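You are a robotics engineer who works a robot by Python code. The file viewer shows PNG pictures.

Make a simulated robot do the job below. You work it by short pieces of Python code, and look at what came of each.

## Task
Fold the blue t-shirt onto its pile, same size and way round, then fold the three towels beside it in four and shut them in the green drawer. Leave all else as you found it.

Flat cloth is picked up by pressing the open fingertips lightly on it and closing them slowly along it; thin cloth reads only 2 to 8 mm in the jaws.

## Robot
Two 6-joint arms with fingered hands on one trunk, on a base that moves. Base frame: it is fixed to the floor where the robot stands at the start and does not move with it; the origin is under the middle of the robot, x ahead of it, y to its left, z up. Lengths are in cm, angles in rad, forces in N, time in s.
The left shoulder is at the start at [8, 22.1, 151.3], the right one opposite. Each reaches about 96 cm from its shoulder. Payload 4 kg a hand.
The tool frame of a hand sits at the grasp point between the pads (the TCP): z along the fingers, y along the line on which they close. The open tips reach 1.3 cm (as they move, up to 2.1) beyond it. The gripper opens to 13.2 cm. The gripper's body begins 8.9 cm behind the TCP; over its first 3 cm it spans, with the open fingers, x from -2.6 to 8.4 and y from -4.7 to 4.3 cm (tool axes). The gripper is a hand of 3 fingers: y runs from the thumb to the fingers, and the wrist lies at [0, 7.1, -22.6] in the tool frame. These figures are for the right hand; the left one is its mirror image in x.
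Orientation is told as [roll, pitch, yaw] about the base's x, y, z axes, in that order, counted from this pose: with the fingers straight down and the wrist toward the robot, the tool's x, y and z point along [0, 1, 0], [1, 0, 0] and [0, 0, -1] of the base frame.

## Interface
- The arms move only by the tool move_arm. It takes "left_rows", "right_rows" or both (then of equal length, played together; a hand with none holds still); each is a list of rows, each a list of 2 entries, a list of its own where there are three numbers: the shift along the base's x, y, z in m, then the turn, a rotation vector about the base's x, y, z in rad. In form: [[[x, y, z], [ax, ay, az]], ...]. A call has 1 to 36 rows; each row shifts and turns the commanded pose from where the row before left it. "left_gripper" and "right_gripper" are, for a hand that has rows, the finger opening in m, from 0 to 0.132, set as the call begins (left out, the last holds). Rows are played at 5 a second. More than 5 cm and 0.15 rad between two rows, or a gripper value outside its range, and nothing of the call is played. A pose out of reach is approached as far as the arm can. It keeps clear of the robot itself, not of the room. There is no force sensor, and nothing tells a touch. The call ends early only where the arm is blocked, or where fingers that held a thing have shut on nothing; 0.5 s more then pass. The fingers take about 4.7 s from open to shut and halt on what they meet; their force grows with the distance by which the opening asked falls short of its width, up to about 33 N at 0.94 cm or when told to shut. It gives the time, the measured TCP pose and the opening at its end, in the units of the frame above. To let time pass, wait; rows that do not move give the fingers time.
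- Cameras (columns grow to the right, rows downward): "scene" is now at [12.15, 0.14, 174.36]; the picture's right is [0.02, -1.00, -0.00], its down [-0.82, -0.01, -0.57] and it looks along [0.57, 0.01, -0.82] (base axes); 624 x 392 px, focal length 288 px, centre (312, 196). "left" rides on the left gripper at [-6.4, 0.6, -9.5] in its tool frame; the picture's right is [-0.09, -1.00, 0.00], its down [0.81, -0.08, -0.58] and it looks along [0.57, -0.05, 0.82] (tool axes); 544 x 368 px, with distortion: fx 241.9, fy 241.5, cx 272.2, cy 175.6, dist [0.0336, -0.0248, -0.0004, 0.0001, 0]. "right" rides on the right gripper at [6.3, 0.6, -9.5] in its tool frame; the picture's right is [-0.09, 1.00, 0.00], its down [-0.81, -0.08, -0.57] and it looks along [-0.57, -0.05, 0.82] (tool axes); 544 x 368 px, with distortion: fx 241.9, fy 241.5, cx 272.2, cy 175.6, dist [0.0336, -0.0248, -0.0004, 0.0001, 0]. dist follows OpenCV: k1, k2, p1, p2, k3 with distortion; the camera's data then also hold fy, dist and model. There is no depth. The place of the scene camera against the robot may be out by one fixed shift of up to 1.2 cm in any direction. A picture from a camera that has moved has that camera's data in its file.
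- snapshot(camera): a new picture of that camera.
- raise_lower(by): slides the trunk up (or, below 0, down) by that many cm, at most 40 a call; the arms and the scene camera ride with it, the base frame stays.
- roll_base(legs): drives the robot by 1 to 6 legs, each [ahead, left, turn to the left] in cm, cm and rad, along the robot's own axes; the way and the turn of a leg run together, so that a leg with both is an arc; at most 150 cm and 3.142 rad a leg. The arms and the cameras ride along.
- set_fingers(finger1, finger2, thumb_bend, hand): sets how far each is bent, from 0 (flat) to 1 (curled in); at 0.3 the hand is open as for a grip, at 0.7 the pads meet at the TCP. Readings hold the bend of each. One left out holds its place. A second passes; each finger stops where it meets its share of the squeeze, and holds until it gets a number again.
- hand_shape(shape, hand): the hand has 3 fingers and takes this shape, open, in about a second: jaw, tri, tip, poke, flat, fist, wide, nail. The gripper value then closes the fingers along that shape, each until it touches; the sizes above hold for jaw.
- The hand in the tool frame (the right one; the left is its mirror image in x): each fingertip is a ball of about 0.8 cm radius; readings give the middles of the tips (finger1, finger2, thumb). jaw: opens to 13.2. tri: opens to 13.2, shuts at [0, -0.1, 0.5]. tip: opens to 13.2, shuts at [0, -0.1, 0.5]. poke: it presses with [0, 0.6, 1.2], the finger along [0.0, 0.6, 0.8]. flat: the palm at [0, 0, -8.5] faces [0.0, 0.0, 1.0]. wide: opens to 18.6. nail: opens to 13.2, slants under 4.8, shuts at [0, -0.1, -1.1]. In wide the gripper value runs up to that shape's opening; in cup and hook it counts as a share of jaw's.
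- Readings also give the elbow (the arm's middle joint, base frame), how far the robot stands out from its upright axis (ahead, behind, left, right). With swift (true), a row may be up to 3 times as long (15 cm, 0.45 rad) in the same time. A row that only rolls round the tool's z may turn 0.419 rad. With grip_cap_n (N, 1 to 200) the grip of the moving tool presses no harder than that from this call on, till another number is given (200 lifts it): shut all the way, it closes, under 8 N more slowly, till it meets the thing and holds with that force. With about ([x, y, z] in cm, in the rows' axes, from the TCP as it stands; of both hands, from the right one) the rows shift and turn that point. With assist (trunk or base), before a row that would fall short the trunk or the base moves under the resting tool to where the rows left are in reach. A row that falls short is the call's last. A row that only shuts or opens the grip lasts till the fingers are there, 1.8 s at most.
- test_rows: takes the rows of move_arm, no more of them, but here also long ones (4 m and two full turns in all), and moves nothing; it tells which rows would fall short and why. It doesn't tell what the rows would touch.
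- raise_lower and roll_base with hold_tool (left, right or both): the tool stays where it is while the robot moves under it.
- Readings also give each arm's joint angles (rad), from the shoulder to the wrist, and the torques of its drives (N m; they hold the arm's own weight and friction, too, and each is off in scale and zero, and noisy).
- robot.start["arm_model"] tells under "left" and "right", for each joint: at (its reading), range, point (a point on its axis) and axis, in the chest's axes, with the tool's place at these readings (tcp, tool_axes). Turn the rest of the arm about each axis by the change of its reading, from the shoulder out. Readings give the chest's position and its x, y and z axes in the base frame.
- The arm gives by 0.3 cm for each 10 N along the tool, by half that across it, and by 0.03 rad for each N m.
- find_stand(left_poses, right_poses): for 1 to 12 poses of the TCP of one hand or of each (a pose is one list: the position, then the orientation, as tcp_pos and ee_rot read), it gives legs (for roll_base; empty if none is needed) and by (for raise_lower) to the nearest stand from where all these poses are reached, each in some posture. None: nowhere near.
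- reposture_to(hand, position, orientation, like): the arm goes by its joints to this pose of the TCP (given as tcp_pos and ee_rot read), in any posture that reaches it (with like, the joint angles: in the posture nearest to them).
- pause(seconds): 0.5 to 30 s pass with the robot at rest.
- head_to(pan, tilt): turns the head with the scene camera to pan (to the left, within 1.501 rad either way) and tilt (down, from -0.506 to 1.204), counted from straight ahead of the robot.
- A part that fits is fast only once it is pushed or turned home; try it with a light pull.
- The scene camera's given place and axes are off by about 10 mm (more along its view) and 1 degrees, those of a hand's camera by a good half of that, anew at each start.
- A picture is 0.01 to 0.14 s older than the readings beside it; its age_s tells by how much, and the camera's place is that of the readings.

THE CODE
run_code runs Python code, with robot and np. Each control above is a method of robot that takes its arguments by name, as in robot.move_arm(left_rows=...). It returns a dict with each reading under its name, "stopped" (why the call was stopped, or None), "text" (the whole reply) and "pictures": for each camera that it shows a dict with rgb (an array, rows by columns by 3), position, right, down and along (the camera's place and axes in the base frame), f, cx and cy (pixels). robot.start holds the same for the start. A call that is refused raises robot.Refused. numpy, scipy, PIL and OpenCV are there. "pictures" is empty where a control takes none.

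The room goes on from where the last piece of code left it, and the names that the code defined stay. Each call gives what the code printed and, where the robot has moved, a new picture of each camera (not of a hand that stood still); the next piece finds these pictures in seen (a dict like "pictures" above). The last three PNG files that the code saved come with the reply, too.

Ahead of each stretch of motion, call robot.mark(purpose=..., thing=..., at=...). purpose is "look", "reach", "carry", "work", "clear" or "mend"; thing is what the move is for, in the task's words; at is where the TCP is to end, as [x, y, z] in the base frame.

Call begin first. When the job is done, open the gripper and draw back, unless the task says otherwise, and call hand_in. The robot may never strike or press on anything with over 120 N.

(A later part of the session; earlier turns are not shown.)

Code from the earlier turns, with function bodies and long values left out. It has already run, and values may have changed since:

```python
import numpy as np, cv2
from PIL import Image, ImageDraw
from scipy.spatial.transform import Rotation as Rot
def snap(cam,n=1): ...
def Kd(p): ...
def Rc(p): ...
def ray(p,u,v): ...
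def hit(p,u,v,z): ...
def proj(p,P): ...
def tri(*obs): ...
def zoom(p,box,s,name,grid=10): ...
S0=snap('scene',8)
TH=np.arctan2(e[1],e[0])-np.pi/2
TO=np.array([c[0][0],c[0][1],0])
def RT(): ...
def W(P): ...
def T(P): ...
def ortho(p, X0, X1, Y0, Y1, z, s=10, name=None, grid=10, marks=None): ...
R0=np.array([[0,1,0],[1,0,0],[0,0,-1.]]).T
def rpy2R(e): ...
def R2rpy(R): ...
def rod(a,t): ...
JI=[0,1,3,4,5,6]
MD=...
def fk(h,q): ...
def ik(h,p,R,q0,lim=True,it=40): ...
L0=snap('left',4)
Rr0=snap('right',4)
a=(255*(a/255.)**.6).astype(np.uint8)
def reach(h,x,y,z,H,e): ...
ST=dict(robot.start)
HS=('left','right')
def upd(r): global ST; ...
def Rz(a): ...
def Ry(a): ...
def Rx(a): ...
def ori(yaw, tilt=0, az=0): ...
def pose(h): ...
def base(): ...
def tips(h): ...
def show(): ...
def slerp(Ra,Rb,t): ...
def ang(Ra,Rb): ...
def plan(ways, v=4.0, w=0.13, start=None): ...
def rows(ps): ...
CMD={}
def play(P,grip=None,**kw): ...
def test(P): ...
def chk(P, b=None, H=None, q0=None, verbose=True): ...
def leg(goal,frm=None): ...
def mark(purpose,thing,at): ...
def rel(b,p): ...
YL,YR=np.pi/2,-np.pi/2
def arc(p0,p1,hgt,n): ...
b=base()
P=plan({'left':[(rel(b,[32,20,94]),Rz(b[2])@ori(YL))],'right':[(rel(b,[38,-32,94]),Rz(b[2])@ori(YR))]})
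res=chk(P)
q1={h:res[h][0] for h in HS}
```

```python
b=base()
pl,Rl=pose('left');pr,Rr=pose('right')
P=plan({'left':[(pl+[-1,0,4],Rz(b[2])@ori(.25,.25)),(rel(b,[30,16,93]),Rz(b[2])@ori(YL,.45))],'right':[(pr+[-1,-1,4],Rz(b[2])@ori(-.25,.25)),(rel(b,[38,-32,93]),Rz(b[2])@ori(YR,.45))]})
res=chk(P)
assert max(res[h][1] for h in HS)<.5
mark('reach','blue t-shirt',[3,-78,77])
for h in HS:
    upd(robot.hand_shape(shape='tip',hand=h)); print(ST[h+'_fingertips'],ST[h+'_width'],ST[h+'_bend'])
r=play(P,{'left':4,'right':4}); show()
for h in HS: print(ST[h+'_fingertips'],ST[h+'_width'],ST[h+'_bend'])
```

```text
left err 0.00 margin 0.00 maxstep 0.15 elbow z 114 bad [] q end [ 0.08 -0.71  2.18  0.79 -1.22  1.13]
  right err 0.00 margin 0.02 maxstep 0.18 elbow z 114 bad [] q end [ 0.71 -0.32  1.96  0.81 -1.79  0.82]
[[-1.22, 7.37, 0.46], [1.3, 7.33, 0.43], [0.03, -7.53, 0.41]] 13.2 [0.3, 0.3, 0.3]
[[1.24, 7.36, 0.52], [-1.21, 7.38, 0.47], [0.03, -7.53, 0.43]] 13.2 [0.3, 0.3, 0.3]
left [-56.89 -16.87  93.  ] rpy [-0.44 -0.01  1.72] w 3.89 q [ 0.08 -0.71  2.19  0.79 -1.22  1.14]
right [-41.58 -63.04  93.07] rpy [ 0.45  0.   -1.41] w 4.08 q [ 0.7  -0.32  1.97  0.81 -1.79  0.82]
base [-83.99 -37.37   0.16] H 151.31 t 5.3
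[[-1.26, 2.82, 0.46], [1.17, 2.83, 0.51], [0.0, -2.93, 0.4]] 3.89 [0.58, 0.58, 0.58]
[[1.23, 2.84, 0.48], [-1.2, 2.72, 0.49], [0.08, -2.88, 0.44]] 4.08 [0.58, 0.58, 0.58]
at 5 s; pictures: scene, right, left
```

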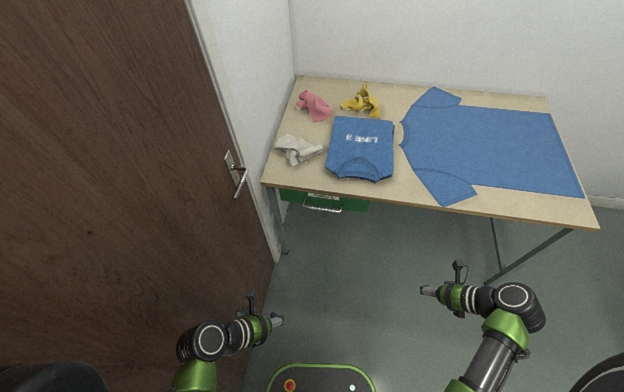

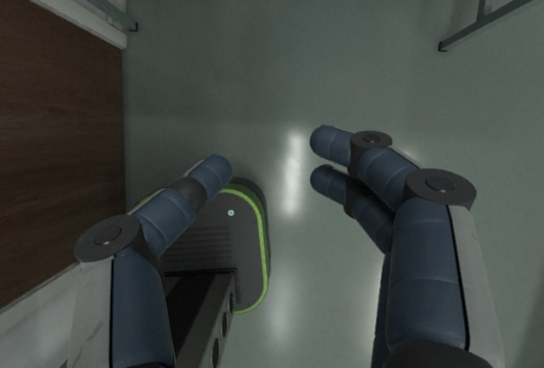

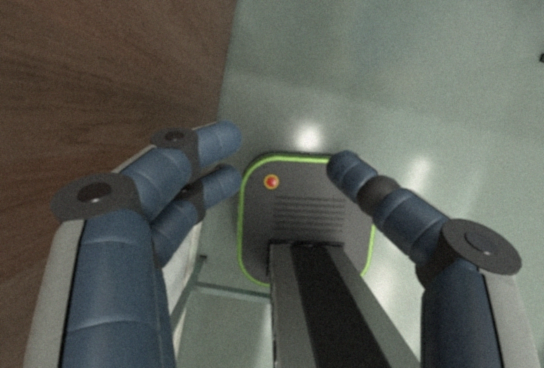

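```python
S1=snap('scene',6);R1=snap('right',4);L1=snap('left',4)
print('feet',T(hit(R1,135,28,0)),T(hit(R1,441,48,0)),T(hit(S1,285,253,0)),T(hit(S1,486,286,0)))
print('base sides',hit(L1,238,220,28),hit(L1,375,220,28),hit(R1,268,270,28),hit(R1,273,260,10))
zoom(R1,(0,0,544,368),2,'a.png',20)
zoom(S1,(255,170,425,270),8,'b.png',10)
```

```text
feet [-1.61 -0.97  0.  ] [  -2.06 -122.19    0.  ] [ 0.9  -4.86  0.  ] [   0.72 -129.6     0.  ]
base sides [ 3.01 22.75 28.  ] [  6.2  -22.72  28.  ] [ -5.44 -24.28  28.  ] [-11.62 -24.82  10.  ]
at 5 s; pictures: a.png, b.png
```

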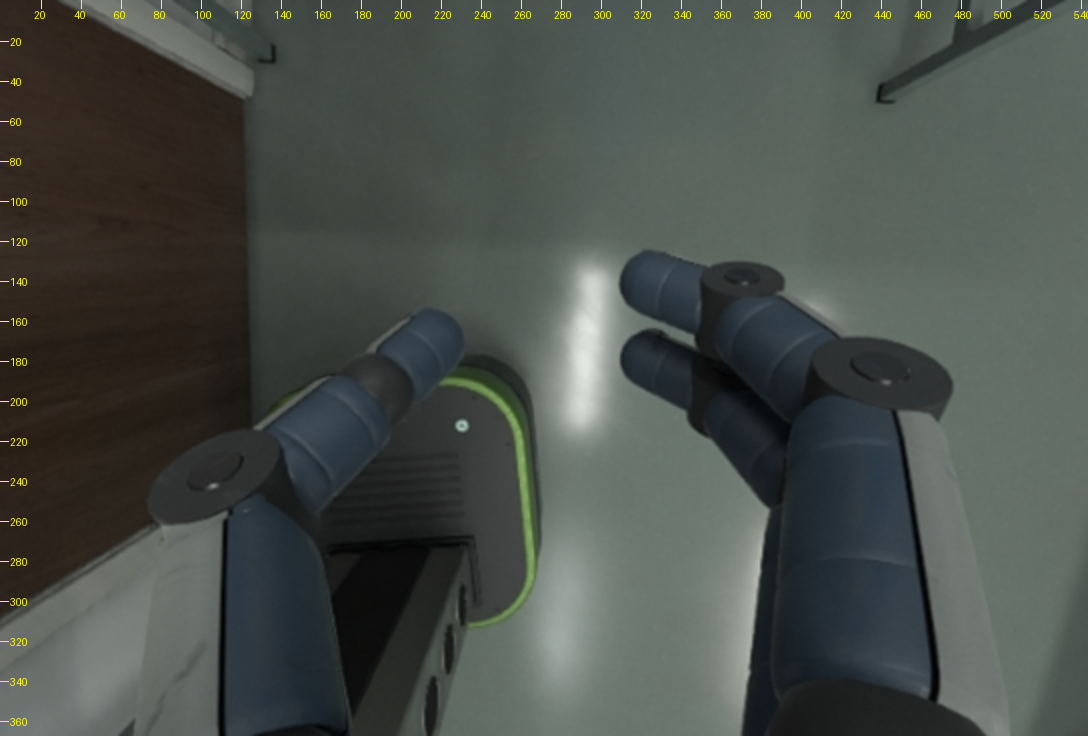

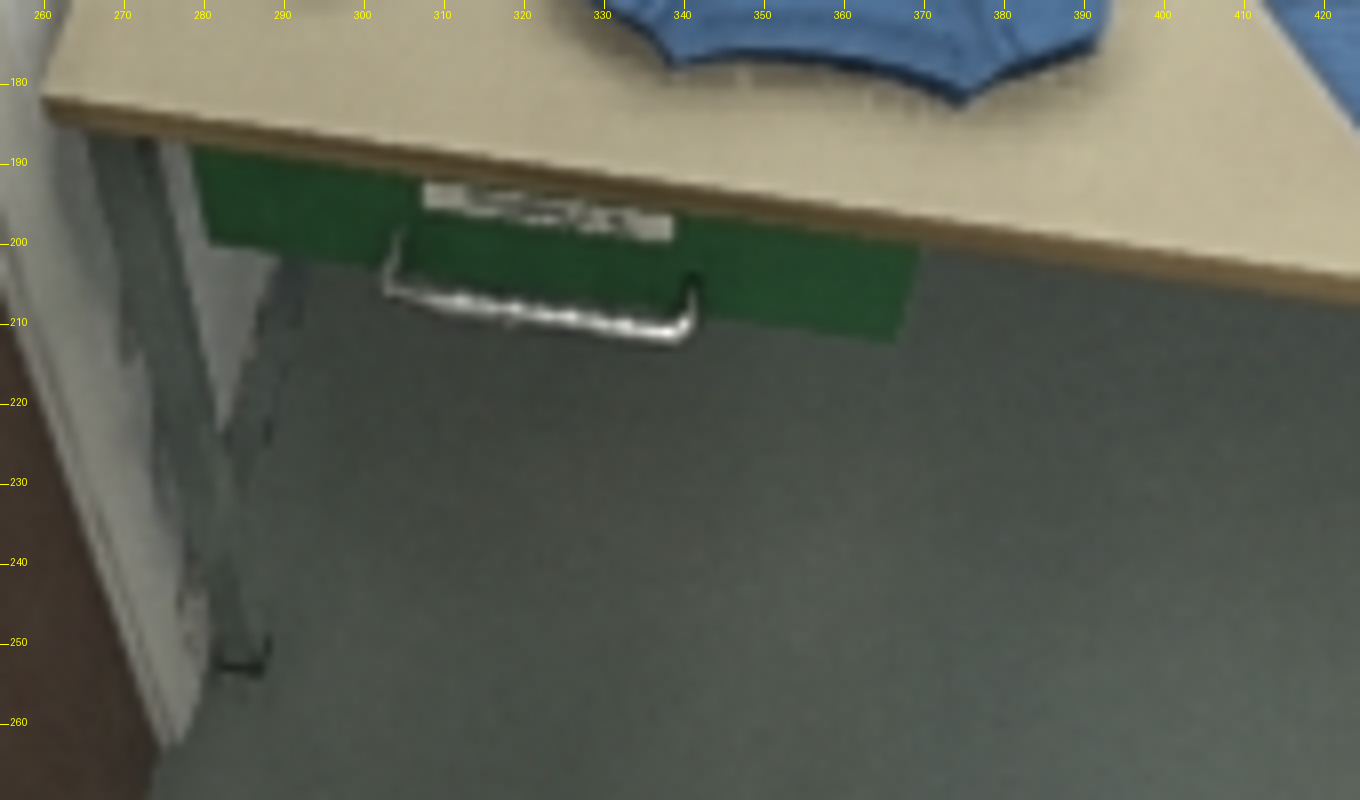

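```python
mark('reach','blue t-shirt',[8,-74,93])
l=leg([-22,-90,0]); print(l)
upd(robot.roll_base(legs=[l])); upd(robot.head_to(pan=0,tilt=1.1)); show()
S2=snap('scene',8);R2=snap('right',4);L2=snap('left',4)
zoom(S2,(0,0,624,392),3,'a.png',20)
```

```text
[57.7741814864691, -57.34239903027926, -0.15544583680182544]
left [  7.41 -74.11  92.99] rpy [-0.44 -0.    1.57] w 3.89 q [ 0.08 -0.72  2.19  0.79 -1.22  1.14]
right [  15.35 -122.14   93.07] rpy [ 0.45 -0.   -1.57] w 4.08 q [ 0.7  -0.32  1.97  0.81 -1.79  0.82]
base [-22.26 -89.81  -0.  ] H 151.31 t 10.9
at 11 s; pictures: scene, right, left, a.png
```

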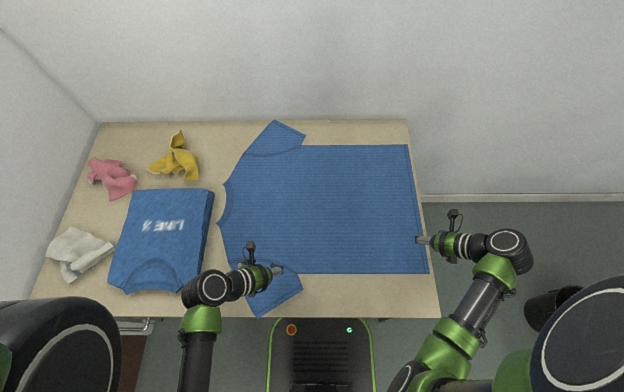

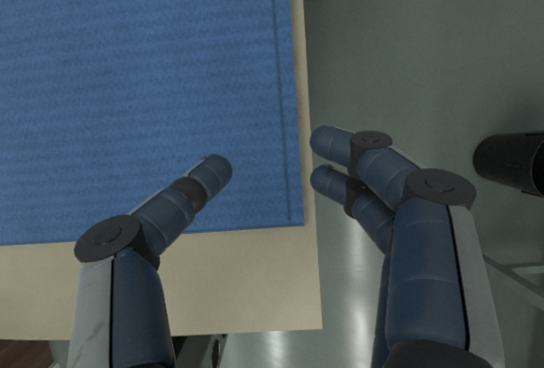

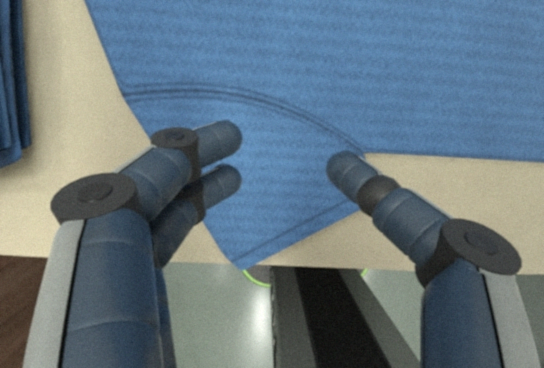

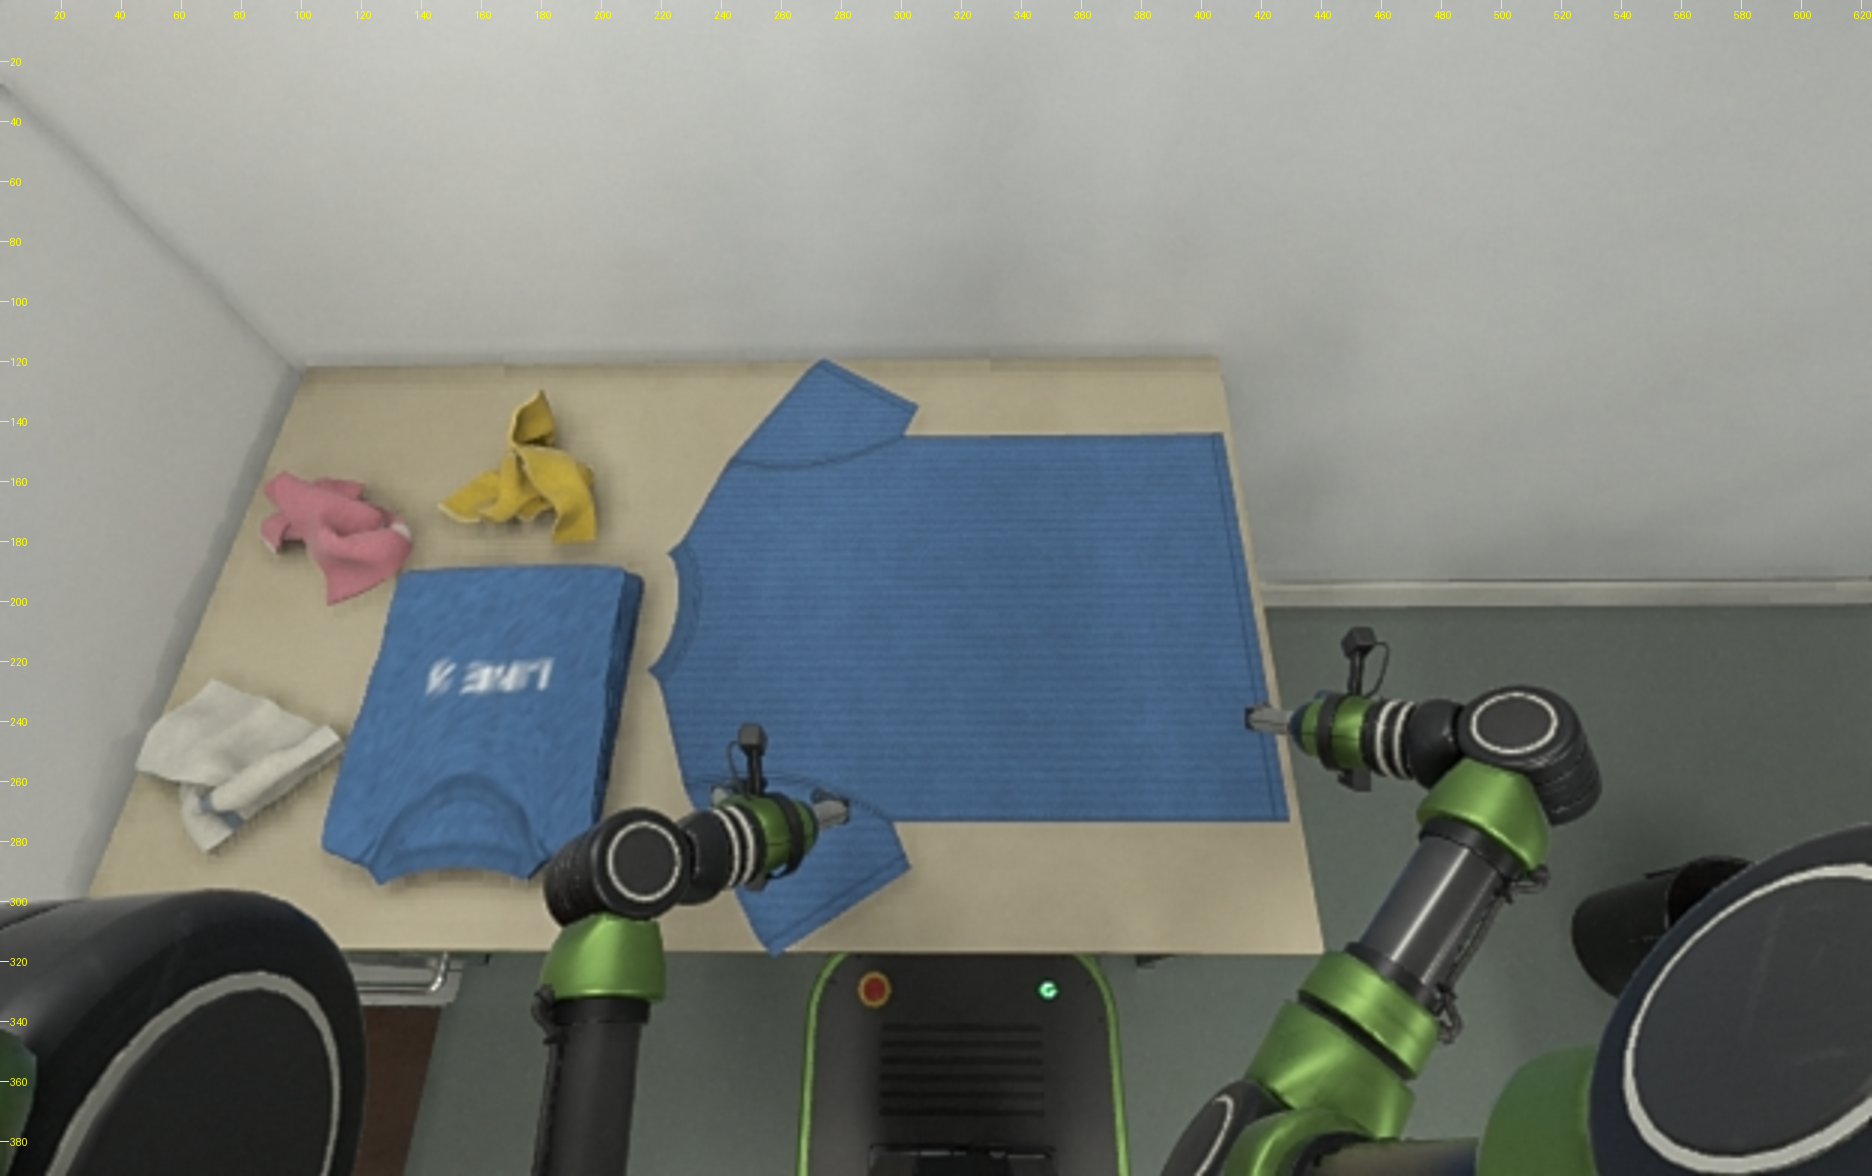

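```python
def over(p,h,name,s=3,box=(130,90,450,340)):
    im=Image.fromarray(p['rgb']).crop(box); im=im.resize((im.width*s,im.height*s),Image.BICUBIC); d=ImageDraw.Draw(im)
    for t in tips(h):
        P=W(t); uv=proj(p,P)[0]; rr=p['f']*.8/((P-p['position'])@p['along'])*s; u,v=(uv[0]-box[0]+.5)*s,(uv[1]-box[1]+.5)*s
        d.ellipse([u-rr,v-rr,u+rr,v+rr],outline=(255,0,0)); print(h,uv)
    im.save(name)
over(R2,'right','a.png',4);over(L2,'left','b.png',4)
print({k:v for k,v in S2.items() if k!='rgb'})
```

```text
right [333.04 137.87]
right [328.27 180.66]
right [215.37 169.13]
left [211.11 137.34]
left [213.68 179.85]
left [329.95 170.7 ]
{'position': array([ 63.13, -63.26, 173.23]), 'right': array([-0.16, -0.99, -0.  ]), 'down': array([-0.88,  0.14, -0.45]), 'along': array([ 0.45, -0.07, -0.89]), 'f': 288.5, 'cx': 312.0, 'cy': 196.0, 'age_s': 0.088}
at 11 s; pictures: a.png, b.png
```

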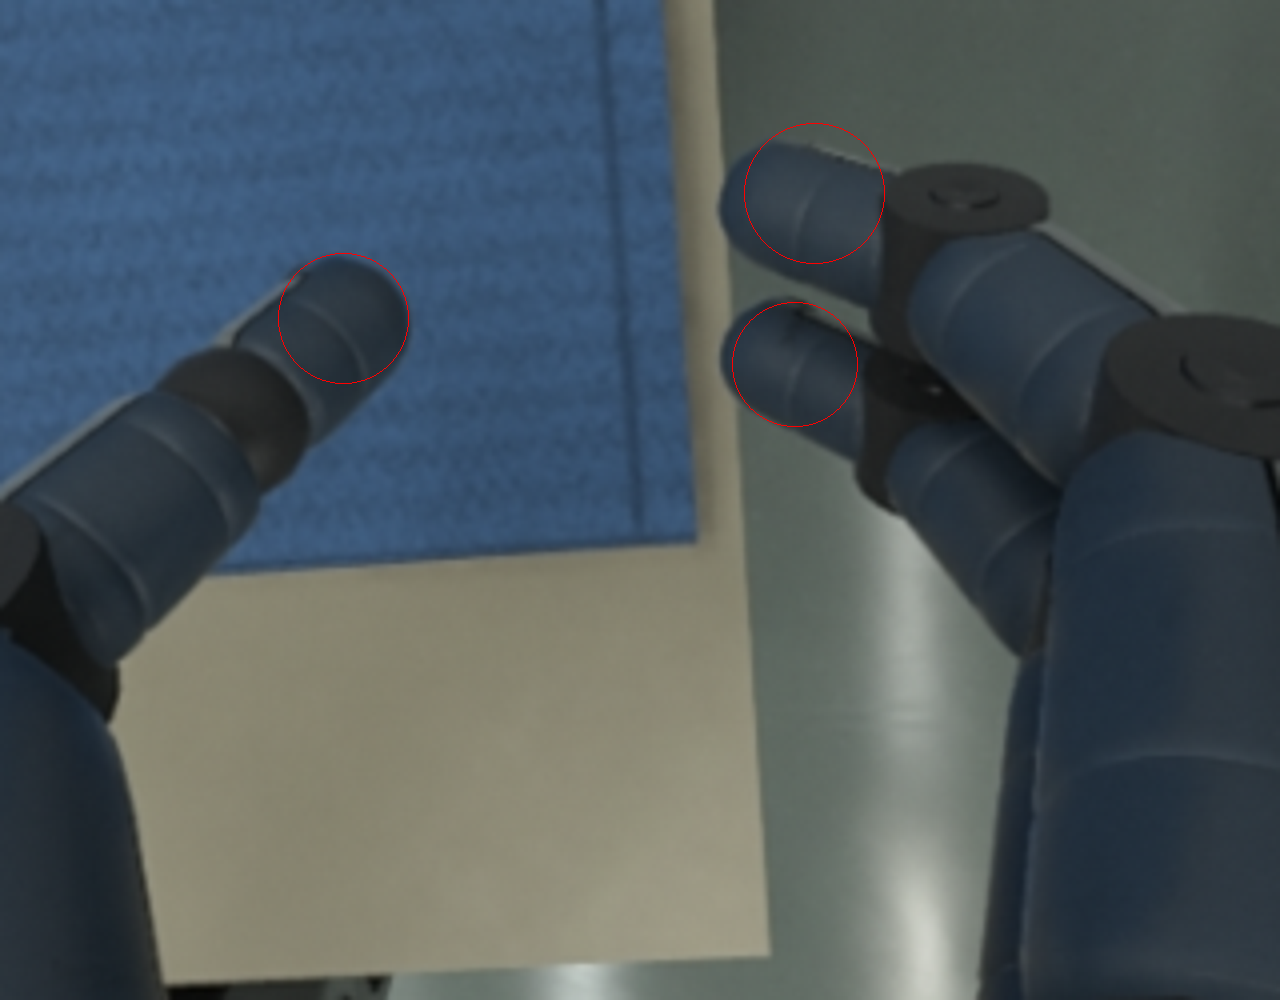

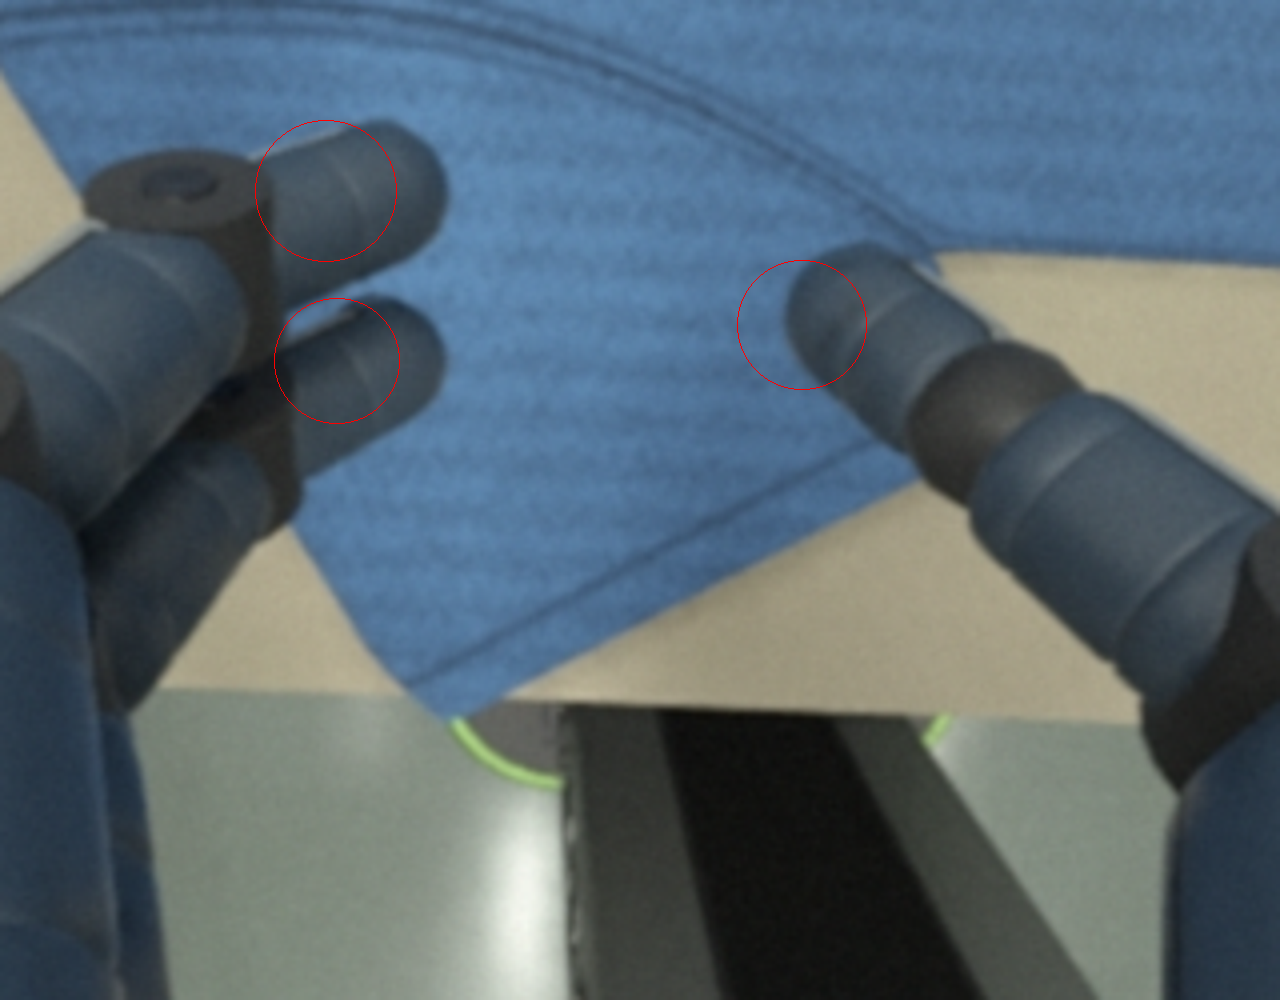

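```python
from scipy.optimize import least_squares
CAL={k:np.zeros(6) for k in ('scene','left','right')}; CAL['shift']=np.zeros(3)
def corr(p,cam,cal=None):
    cal=cal or CAL; q=dict(p); R=Rot.from_matrix(Rc(p)).as_matrix(); c=cal[cam]
    q['position']=np.array(p['position'],float)+R@c[3:]
    if cam=='scene': q['position']=q['position']+Rz(p.get('hd',0))@cal['shift']
    R=R@Rot.from_rotvec(c[:3]).as_matrix(); q['right'],q['down'],q['along']=R.T; return q
S0['hd']=S1['hd']=0.002; S2['hd']=ST['robot x, y, heading'][2]
z0=lambda u,v:(240+u/4-.5,50+v/4-.5); z2=lambda u,v:(u/3-.5,v/3-.5); zh=lambda u,v:(130+u/4-.5,90+v/4-.5)
OBS=[]
for n,uv in dict(tFL=(232,100),tFR=(1225,187),tNR=(1442,714),tNL=(82,525),ftip=(777,143),flow=(891,192),farm=(879,219),fhem=(1245,254),nhem=(1383,594),narm=(927,539),nlow=(952,577),ntip=(815,630),fneck=(638,286),nneck=(636,381)).items(): OBS.append((S0,'scene',n,z0(*uv),.5))
for n,uv in dict(tFL=(303,366),tFR=(1219,356),tNR=(1323,953),ftip=(824,358),flow=(919,406),farm=(904,436),fhem=(1223,433),nhem=(1289,821),narm=(893,823),nlow=(910,868),ntip=(773,956),fneck=(667,553),nneck=(649,670)).items(): OBS.append((S2,'scene',n,z2(*uv),.5))
OBS+=[(R2,'right','nhem',zh(697,542),.7),(R2,'right','tNR',zh(771,954),.7),(L2,'left','narm',zh(936,251),1),(L2,'left','ntip',zh(455,724),1.2)]
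OBS+=[(R1,'right','footR',(439,50),1),(S1,'scene','footR',(485,287),1),(S2,'scene','footR',z2(1140,968),1),(R1,'right','footL',(136,30),1),(S1,'scene','footL',(287.5,253.5),1)]
FIX=[(R2,'right',W(t),zh(*uv),1.5) for t,uv in zip(tips('right'),[(785,206),(781,358),(346,317)])]+[(L2,'left',W(t),zh(*uv),1.5) for t,uv in zip(tips('left'),[(381,187),(385,357),(851,305)])]
EDGE=[(L2,'left',zh(170,689),0),(L2,'left',zh(1130,724),0),(R2,'right',zh(170,985),0),(R2,'right',zh(714,0),1),(S2,'scene',z2(400,948),0)]
names=sorted({o[2] for o in OBS if o[2][0]!='t'})
def unpack(x):
    cal=dict(scene=x[0:6],left=x[6:12],right=x[12:18],shift=x[18:21]); ox,oy,th,zt,Ln,D=x[21:27]; Rt=Rz(th); o=np.array([ox,oy,0])
    F={n:o+Rt@np.array([*x[27+2*i:29+2*i],0 if n.startswith('foot') else zt+.3]) for i,n in enumerate(names)}
    for n,v in dict(tNL=(0,0),tFL=(D,0),tNR=(0,-Ln),tFR=(D,-Ln)).items(): F[n]=o+Rt@np.array([*v,zt])
    return cal,F,o,Rt,zt,Ln
def resid(x):
    cal,F,o,Rt,zt,Ln=unpack(x); r=[]
    for p,c,n,uv,s in OBS: r+=list((proj(corr(p,c,cal),F[n])[0]-uv)/s)
    for p,c,P,uv,s in FIX: r+=list((proj(corr(p,c,cal),P)[0]-uv)/s)
    for p,c,uv,k in EDGE:
        P=(hit(corr(p,c,cal),*uv,zt)-o)@Rt; r.append((P[0] if k==0 else P[1]+Ln)/.15)
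    r+=list(x[0:3]/.015)+list(x[3:6]/.8)+list(x[6:9]/.008)+list(x[9:12]/.4)+list(x[12:15]/.008)+list(x[15:18]/.4)+list(x[18:21]/.6)
    return np.array(r)
x0=np.r_[np.zeros(21),TO[0],TO[1],TH,76,135,80,np.ravel([T(hit(o[0],*o[3],0 if n.startswith('foot') else 76))[:2] for n in names for o in [[q for q in OBS if q[2]==n][0]]])]
sol=least_squares(resid,x0,loss='soft_l1'); x=sol.x
sd=np.sqrt(np.diag(np.linalg.inv(sol.jac.T@sol.jac)))
np.set_printoptions(precision=3)
print(x[:21].reshape(-1,3),x[21:27],sd[21:27]); print(np.round(resid(x),1))
for i,n in enumerate(names): print(n,x[27+2*i:29+2*i])
np.set_printoptions(precision=2)
```

```text
[[-0.015 -0.022  0.007]
 [-0.126 -0.818  0.387]
 [ 0.    -0.004  0.024]
 [-0.58   0.13  -0.023]
 [-0.001  0.005  0.006]
 [ 0.062  0.006 -0.695]
 [ 0.338  0.06  -0.096]] [ 84.358  25.881  -0.159  80.281 126.908  75.085] [0.275 0.327 0.002 0.269 0.32  0.247]
[ 0.4 -1.  -0.5  0.2  0.5  0.  -1.4  0.3  0.5  0.3 -0.   0.9  0.1 -0.5 -0.6 -0.4 -0.4  0.2 -0.1 -0.8  0.3  0.3  0.5  0.3  0.3  0.2  0.6 -0.5  0.7  0.5 -0.4
  0.3  0.2 -0.4 -0.4 -0.2 -0.  -0.5 -0.   0.3  0.6  0.3 -0.1  0.3 -0.1 -0.6 -0.3 -0.2  0.3  0.  -0.2 -0.1 -0.4  0.2  0.2 -0.2 -0.   0.3  0.2  0.7 -0.7 -0.2
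 -0.1  0.1 -0.1  0.4  0.1 -0.4  0.2 -0.2 -0.4  0.3  0.6 -1.1 -1.2  0.5  0.   0.4 -0.4 -0.3  0.3 -0.2  0.2  0.5 -0.3 -0.3 -0.2  0.   0.1 -1.  -1.5  0.5 -0.2
 -1.   0.5  0.  -0.5  3.1 -1.5  0.3 -0.1 -0.1  0.6  0.7  0.2  0.  -1.7  0.6  0.1 -0.2]
farm [ 62.048 -84.283]
fhem [  62.044 -125.746]
flow [ 67.074 -86.165]
fneck [ 44.967 -55.519]
footL [ 2.557 -3.402]
footR [   2.279 -124.22 ]
ftip [ 75.402 -72.868]
narm [ 12.481 -84.228]
nhem [  12.605 -125.613]
nlow [  7.867 -86.095]
nneck [ 29.61  -55.628]
ntip [ -0.58  -72.757]
at 11 s; pictures: none, as the robot has not moved
```

```python
CAL,F_,TO,_,ZT,TL=unpack(x); TH=x[23]
_snap=snap
def see(cam,n=5):
    p=_snap(cam,n); p['hd']=ST['robot x, y, heading'][2]; q=corr(p,cam); q['raw']=p; return q
C0,C2=corr(S0,'scene'),corr(S2,'scene')
for n,a,b_ in (('FL',(379,265),(397,572)),('FR',(612,285),(624,567)),('NLs',(341,467),(321,846)),('neckL',(399,513),(379,884)),('neckR',(545,527),(529,879))):
    X,e=tri((C0,*z0(*a)),(C2,*z2(*b_))); print(n,T(X),e)
show()
ortho(C0,-5,80,-75,5,84.5,12,'a.png',5); ortho(C2,-5,80,-135,5,ZT+.3,11,'b.png',5)
Image.fromarray(L2['rgb'][:200,:120]).resize((600,1000),Image.BICUBIC).save('c.png')
```

```text
FL [ 40.82 -25.01  83.46] [0.24, 0.24]
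FR [ 41.44 -51.91  83.46] [0.1, 0.1]
NLs [  9.52 -25.68  83.33] [0.07, 0.07]
neckL [  5.87 -32.1   81.95] [0.12, 0.12]
neckR [  6.68 -46.92  81.38] [0.19, 0.19]
left [ 12.21 -75.29  92.99] rpy [-0.45 -0.    1.57] w 3.89 q [ 0.08 -0.72  2.19  0.79 -1.22  1.14]
right [  20.42 -123.27   93.07] rpy [ 0.45 -0.   -1.56] w 4.08 q [ 0.7  -0.32  1.97  0.81 -1.79  0.82]
base [-17.37 -91.16   0.  ] H 151.31 t 10.9
at 11 s; pictures: a.png, b.png, c.png
```

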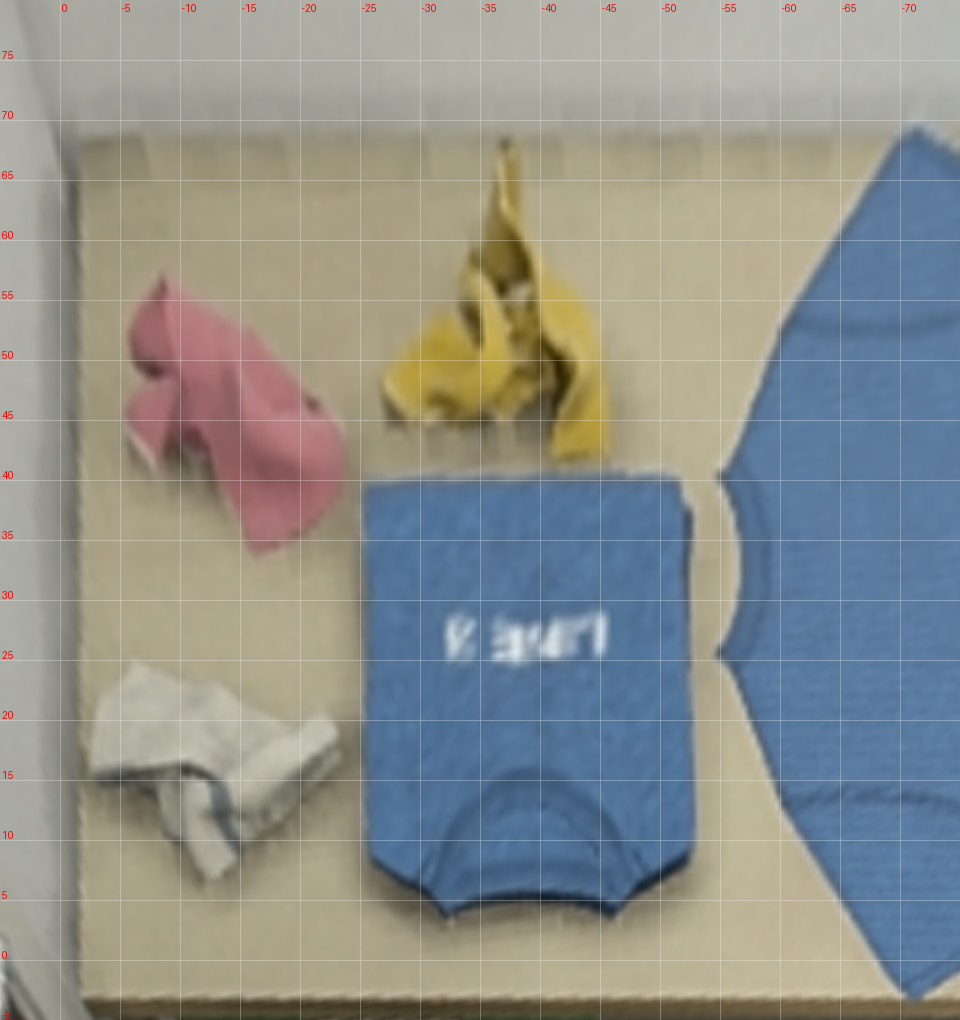

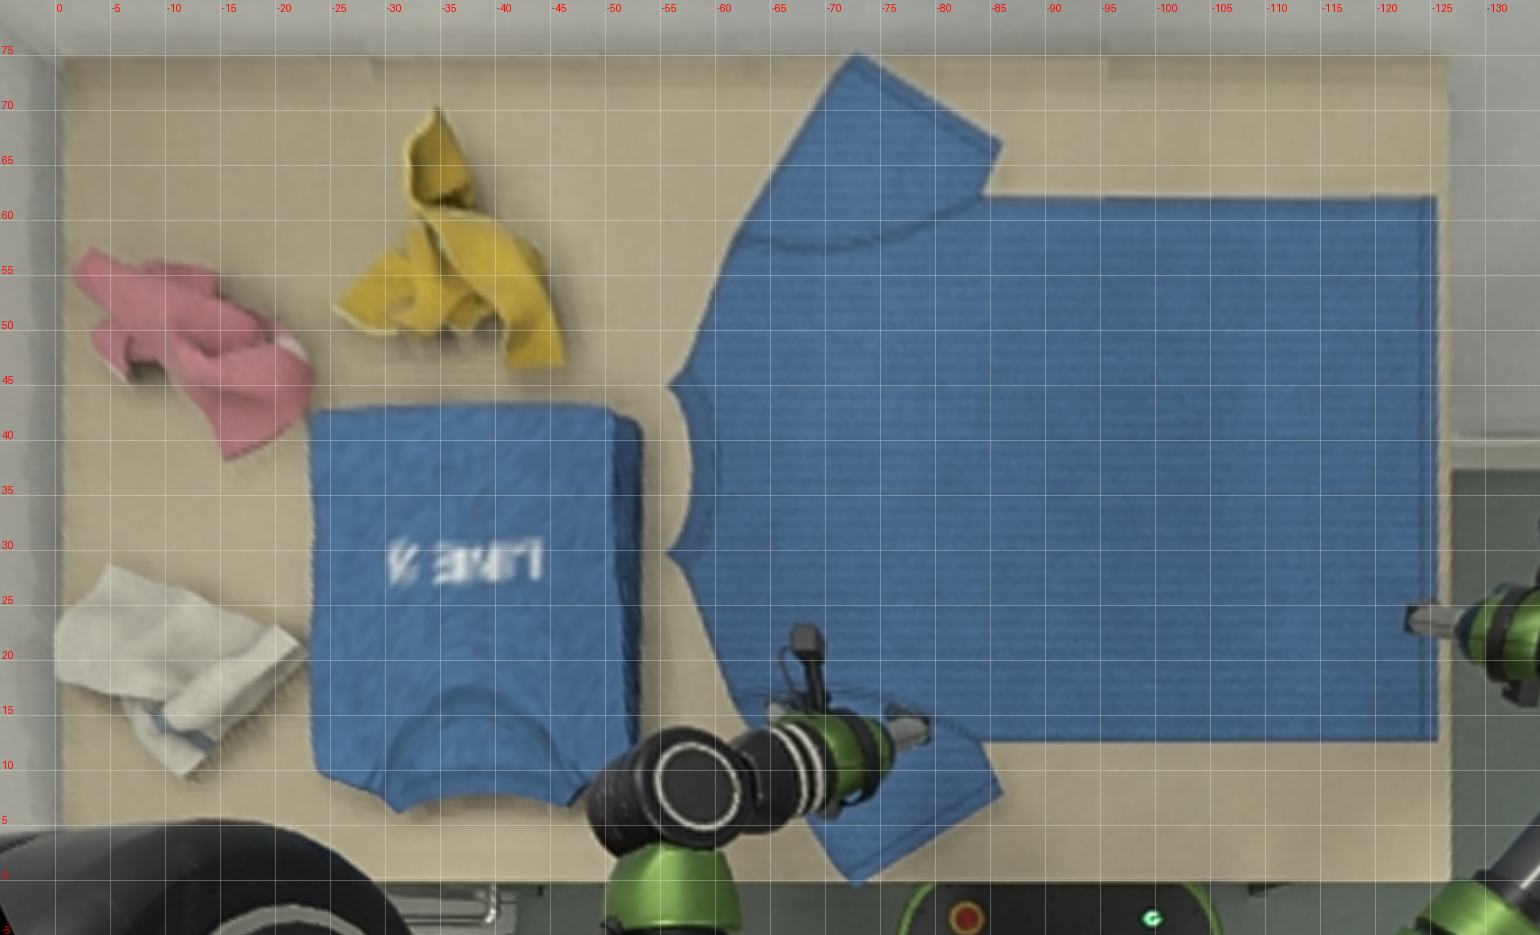

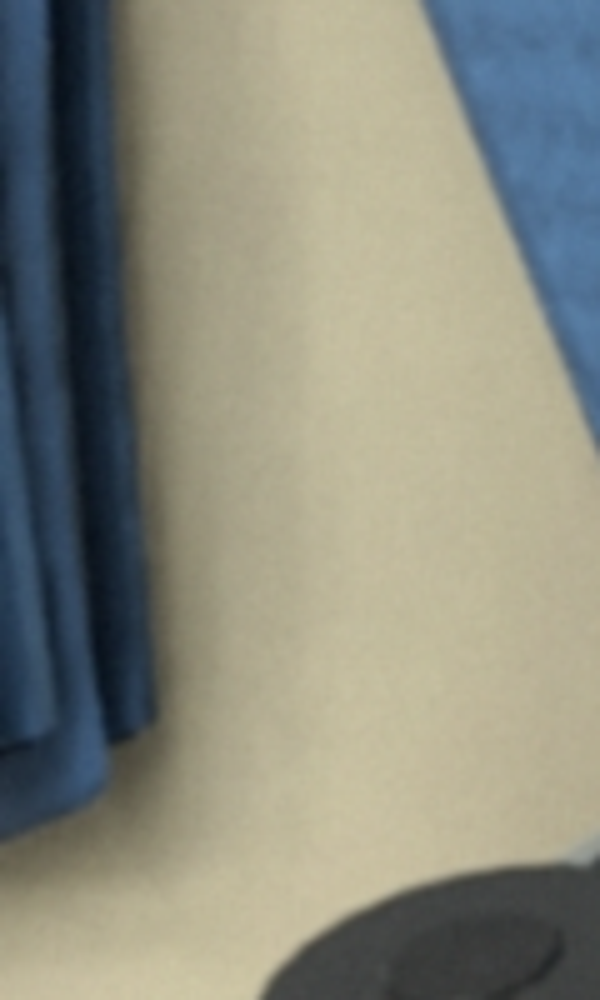

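```python
gL=np.array([3.0,-74.4,83.6]); gR=np.array([14.6,-121.6,83.6])
P=plan({'left':[(gL,ori(YL))],'right':[(gR,ori(YR))]},v=2.5,w=.09)
res=chk(P); q1={h:res[h][0] for h in HS}
F={'left':[(p,ori(YL,.55*min(1,i/10))) for i,p in enumerate(arc([3,-76,81.6],[44,-76,82.5],17,16))],'right':[(p,ori(YR,.4*min(1,i/6))) for i,p in enumerate(arc([14.6,-120,81.6],[32.5,-120,82.5],8,16))]}
chk(F,q0=q1)
assert max(res[h][1] for h in HS)<.2
mark('reach','blue t-shirt',gL-[0,0,2])
play(P); show()
R3=see('right');L3=see('left'); ST3=ST
zoom(R3,(130,60,450,310),4,'a.png',20);zoom(L3,(130,60,450,310),4,'b.png',20)
for h in HS: print(tips(h),ST[h+'_joint torques'])
```

```text
left err 0.01 margin 0.38 maxstep 0.05 elbow z 119 bad [] q end [ 0.13 -0.65  1.94  0.7  -1.45  1.29]
  right err 0.01 margin 0.18 maxstep 0.06 elbow z 114 bad [] q end [ 0.58 -0.24  1.69  0.59 -1.83  1.03]
  left err 0.00 margin 0.28 maxstep 0.16 elbow z 114 bad [] q end [-0.    0.16  1.13  0.89 -0.97  0.95]
  right err 0.00 margin 0.25 maxstep 0.08 elbow z 114 bad [] q end [ 0.41 -0.03  1.4   0.8  -1.41  0.87]
left [  2.96 -74.37  83.64] rpy [-0.   -0.    1.57] w 3.89 q [ 0.15 -0.64  1.94  0.69 -1.46  1.27]
right [  14.58 -121.58   83.62] rpy [ 0.    0.   -1.57] w 4.08 q [ 0.57 -0.24  1.69  0.59 -1.83  1.04]
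base [-17.37 -91.16   0.  ] H 151.31 t 12.7
[[  4.23 -71.55  83.19]
 [  1.8  -71.54  83.13]
 [  2.96 -77.3   83.23]] [0.79, -3.32, -0.13, 5.68, 0.39, -0.21, 0.01]
[[  15.81 -124.42   83.14]
 [  13.38 -124.3    83.13]
 [  14.66 -118.7    83.18]] [-1.04, 4.38, 0.73, 5.79, 0.18, -0.43, 0.28]
at 13 s; pictures: scene, right, left, a.png, b.png
```

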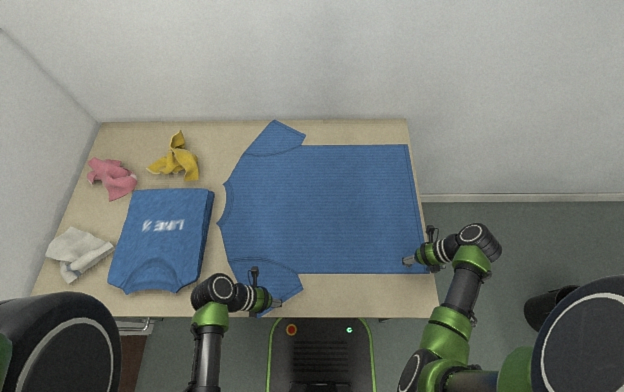

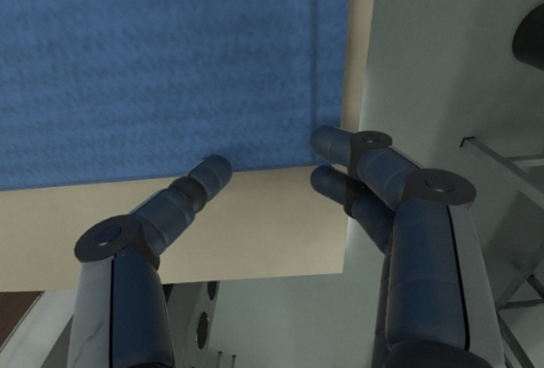

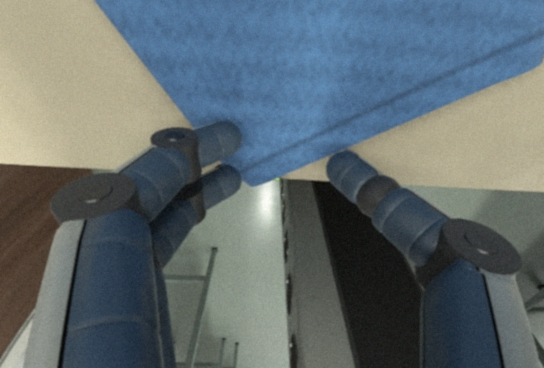

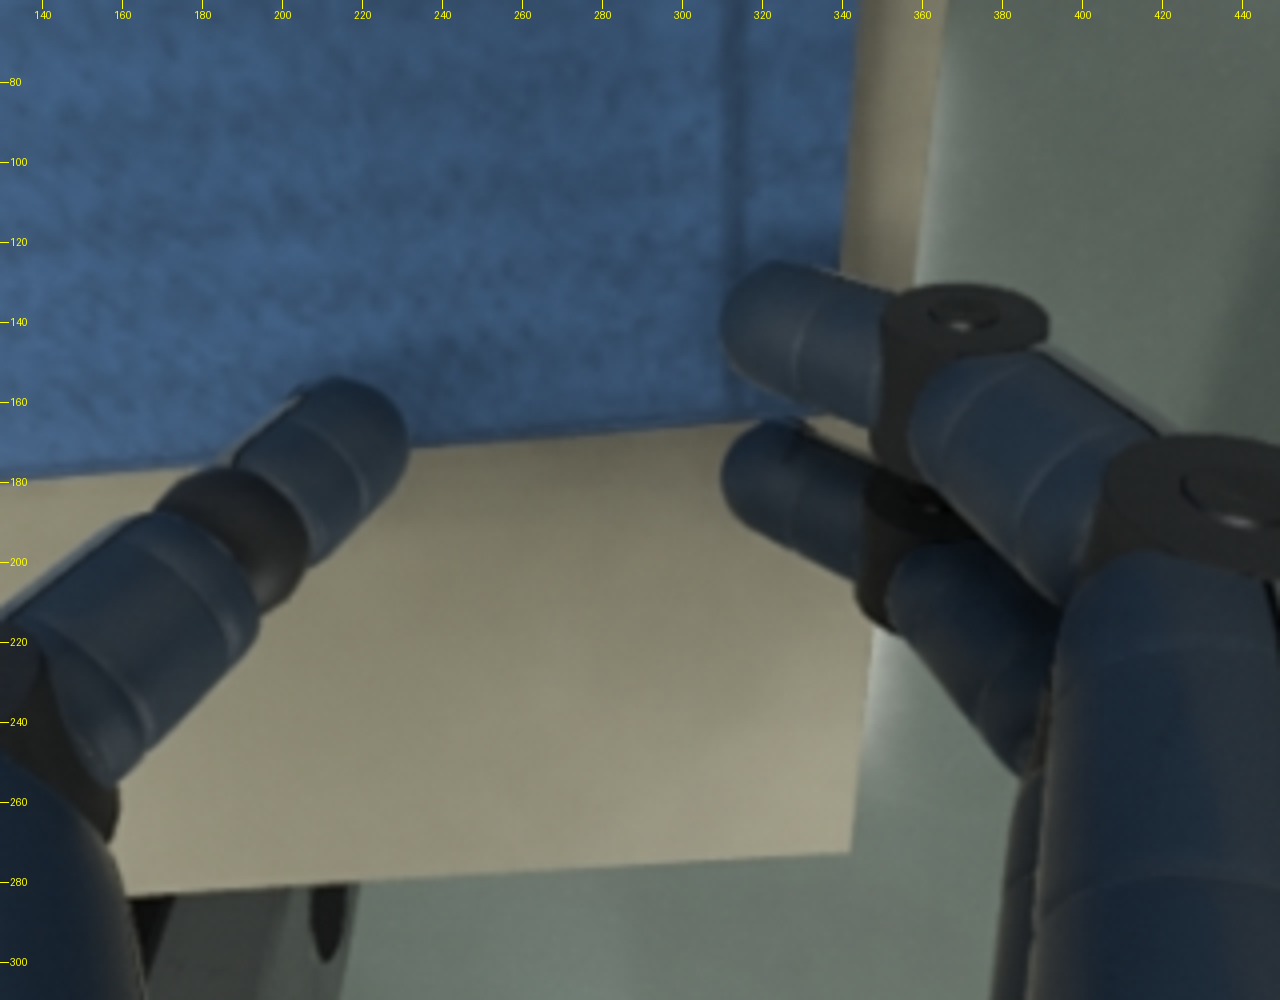

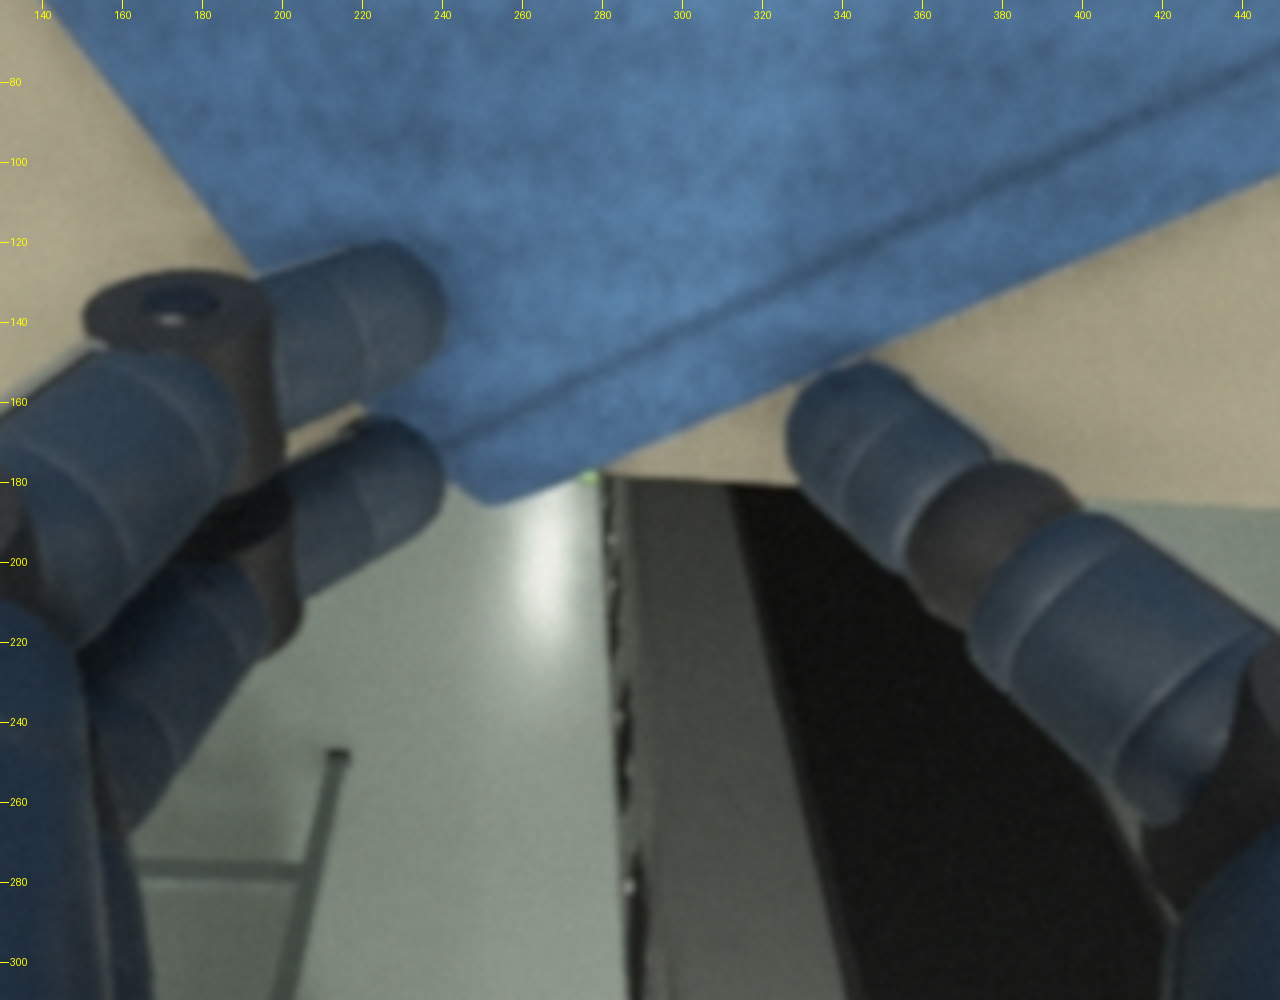

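```python
zk=lambda u,v:(130+u/4-.5,60+v/4-.5)
OBS+=[(R3['raw'],'right','tNR',zk(851,852),.7),(L3['raw'],'left','ntip',zk(492,510),2)]
EDGE+=[(R3['raw'],'right',zk(130,896),0),(R3['raw'],'right',zk(948,0),1),(L3['raw'],'left',zk(610,472),0),(L3['raw'],'left',zk(1275,508),0)]
sol=least_squares(resid,x,loss='soft_l1'); x=sol.x
sd=np.sqrt(np.diag(np.linalg.inv(sol.jac.T@sol.jac)))
np.set_printoptions(precision=3)
print(x[:21].reshape(-1,3),x[21:27],sd[21:27]); print(np.round(resid(x),1))
for i,n in enumerate(names): print(n,x[27+2*i:29+2*i])
np.set_printoptions(precision=2)
CAL,F_,TO,_,ZT,TL=unpack(x); TH=x[23]; show()
print(T(hit(corr(R3['raw'],'right'),*zk(560,438),ZT+.3)),T(hit(corr(R2,'right'),*zh(560,548),ZT+.3)))
```

```text
[[-0.015 -0.022  0.007]
 [-0.125 -0.792  0.369]
 [-0.001 -0.004  0.024]
 [-0.577  0.115 -0.027]
 [-0.001  0.004  0.006]
 [ 0.069  0.01  -0.702]
 [ 0.335  0.057 -0.121]] [ 84.311  25.886  -0.159  80.256 126.908  75.085] [0.233 0.314 0.002 0.137 0.315 0.245]
[ 0.4 -1.  -0.5  0.2  0.5  0.  -1.4  0.3  0.5  0.3 -0.   0.9  0.1 -0.5 -0.6 -0.4 -0.4  0.2 -0.1 -0.9  0.3  0.3  0.5  0.4  0.3  0.2  0.6 -0.5  0.7  0.5 -0.4
  0.3  0.2 -0.4 -0.4 -0.2 -0.  -0.5 -0.   0.3  0.6  0.3 -0.1  0.2 -0.1 -0.7 -0.3 -0.2  0.3  0.1 -0.2 -0.1 -0.4  0.2  0.2 -0.1  0.   0.2  0.1  0.9 -0.7 -0.1
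 -0.   0.1 -0.2  0.4  0.1 -0.4  0.2 -0.2 -0.4  0.2 -0.2 -0.   0.  -0.3  0.6 -1.1 -1.2  0.4  0.   0.4 -0.4 -0.2  0.3 -0.2  0.2  0.5 -0.3 -0.1 -0.3  0.   0.1
  0.2  0.3  0.2 -0.2 -1.  -1.5  0.5 -0.2 -1.   0.5 -0.1 -0.5  2.9 -1.4  0.3 -0.1 -0.2  0.6  0.8  0.2  0.  -1.8  0.6  0.1 -0.2]
farm [ 62.048 -84.283]
fhem [  62.042 -125.747]
flow [ 67.073 -86.165]
fneck [ 44.968 -55.518]
footL [ 2.593 -3.363]
footR [   2.269 -124.19 ]
ftip [ 75.403 -72.869]
narm [ 12.499 -84.232]
nhem [  12.61  -125.612]
nlow [  7.866 -86.093]
nneck [ 29.61  -55.627]
ntip [ -0.597 -72.756]
left [  3.   -74.37  83.64] rpy [-0.   -0.    1.57] w 3.89 q [ 0.15 -0.64  1.94  0.69 -1.46  1.27]
right [  14.61 -121.58   83.62] rpy [ 0.    0.   -1.57] w 4.08 q [ 0.57 -0.24  1.69  0.59 -1.83  1.04]
base [-17.34 -91.15   0.  ] H 151.31 t 12.7
[  12.62 -121.28   80.56] [  12.69 -121.95   80.56]
at 13 s; pictures: none, as the robot has not moved
```

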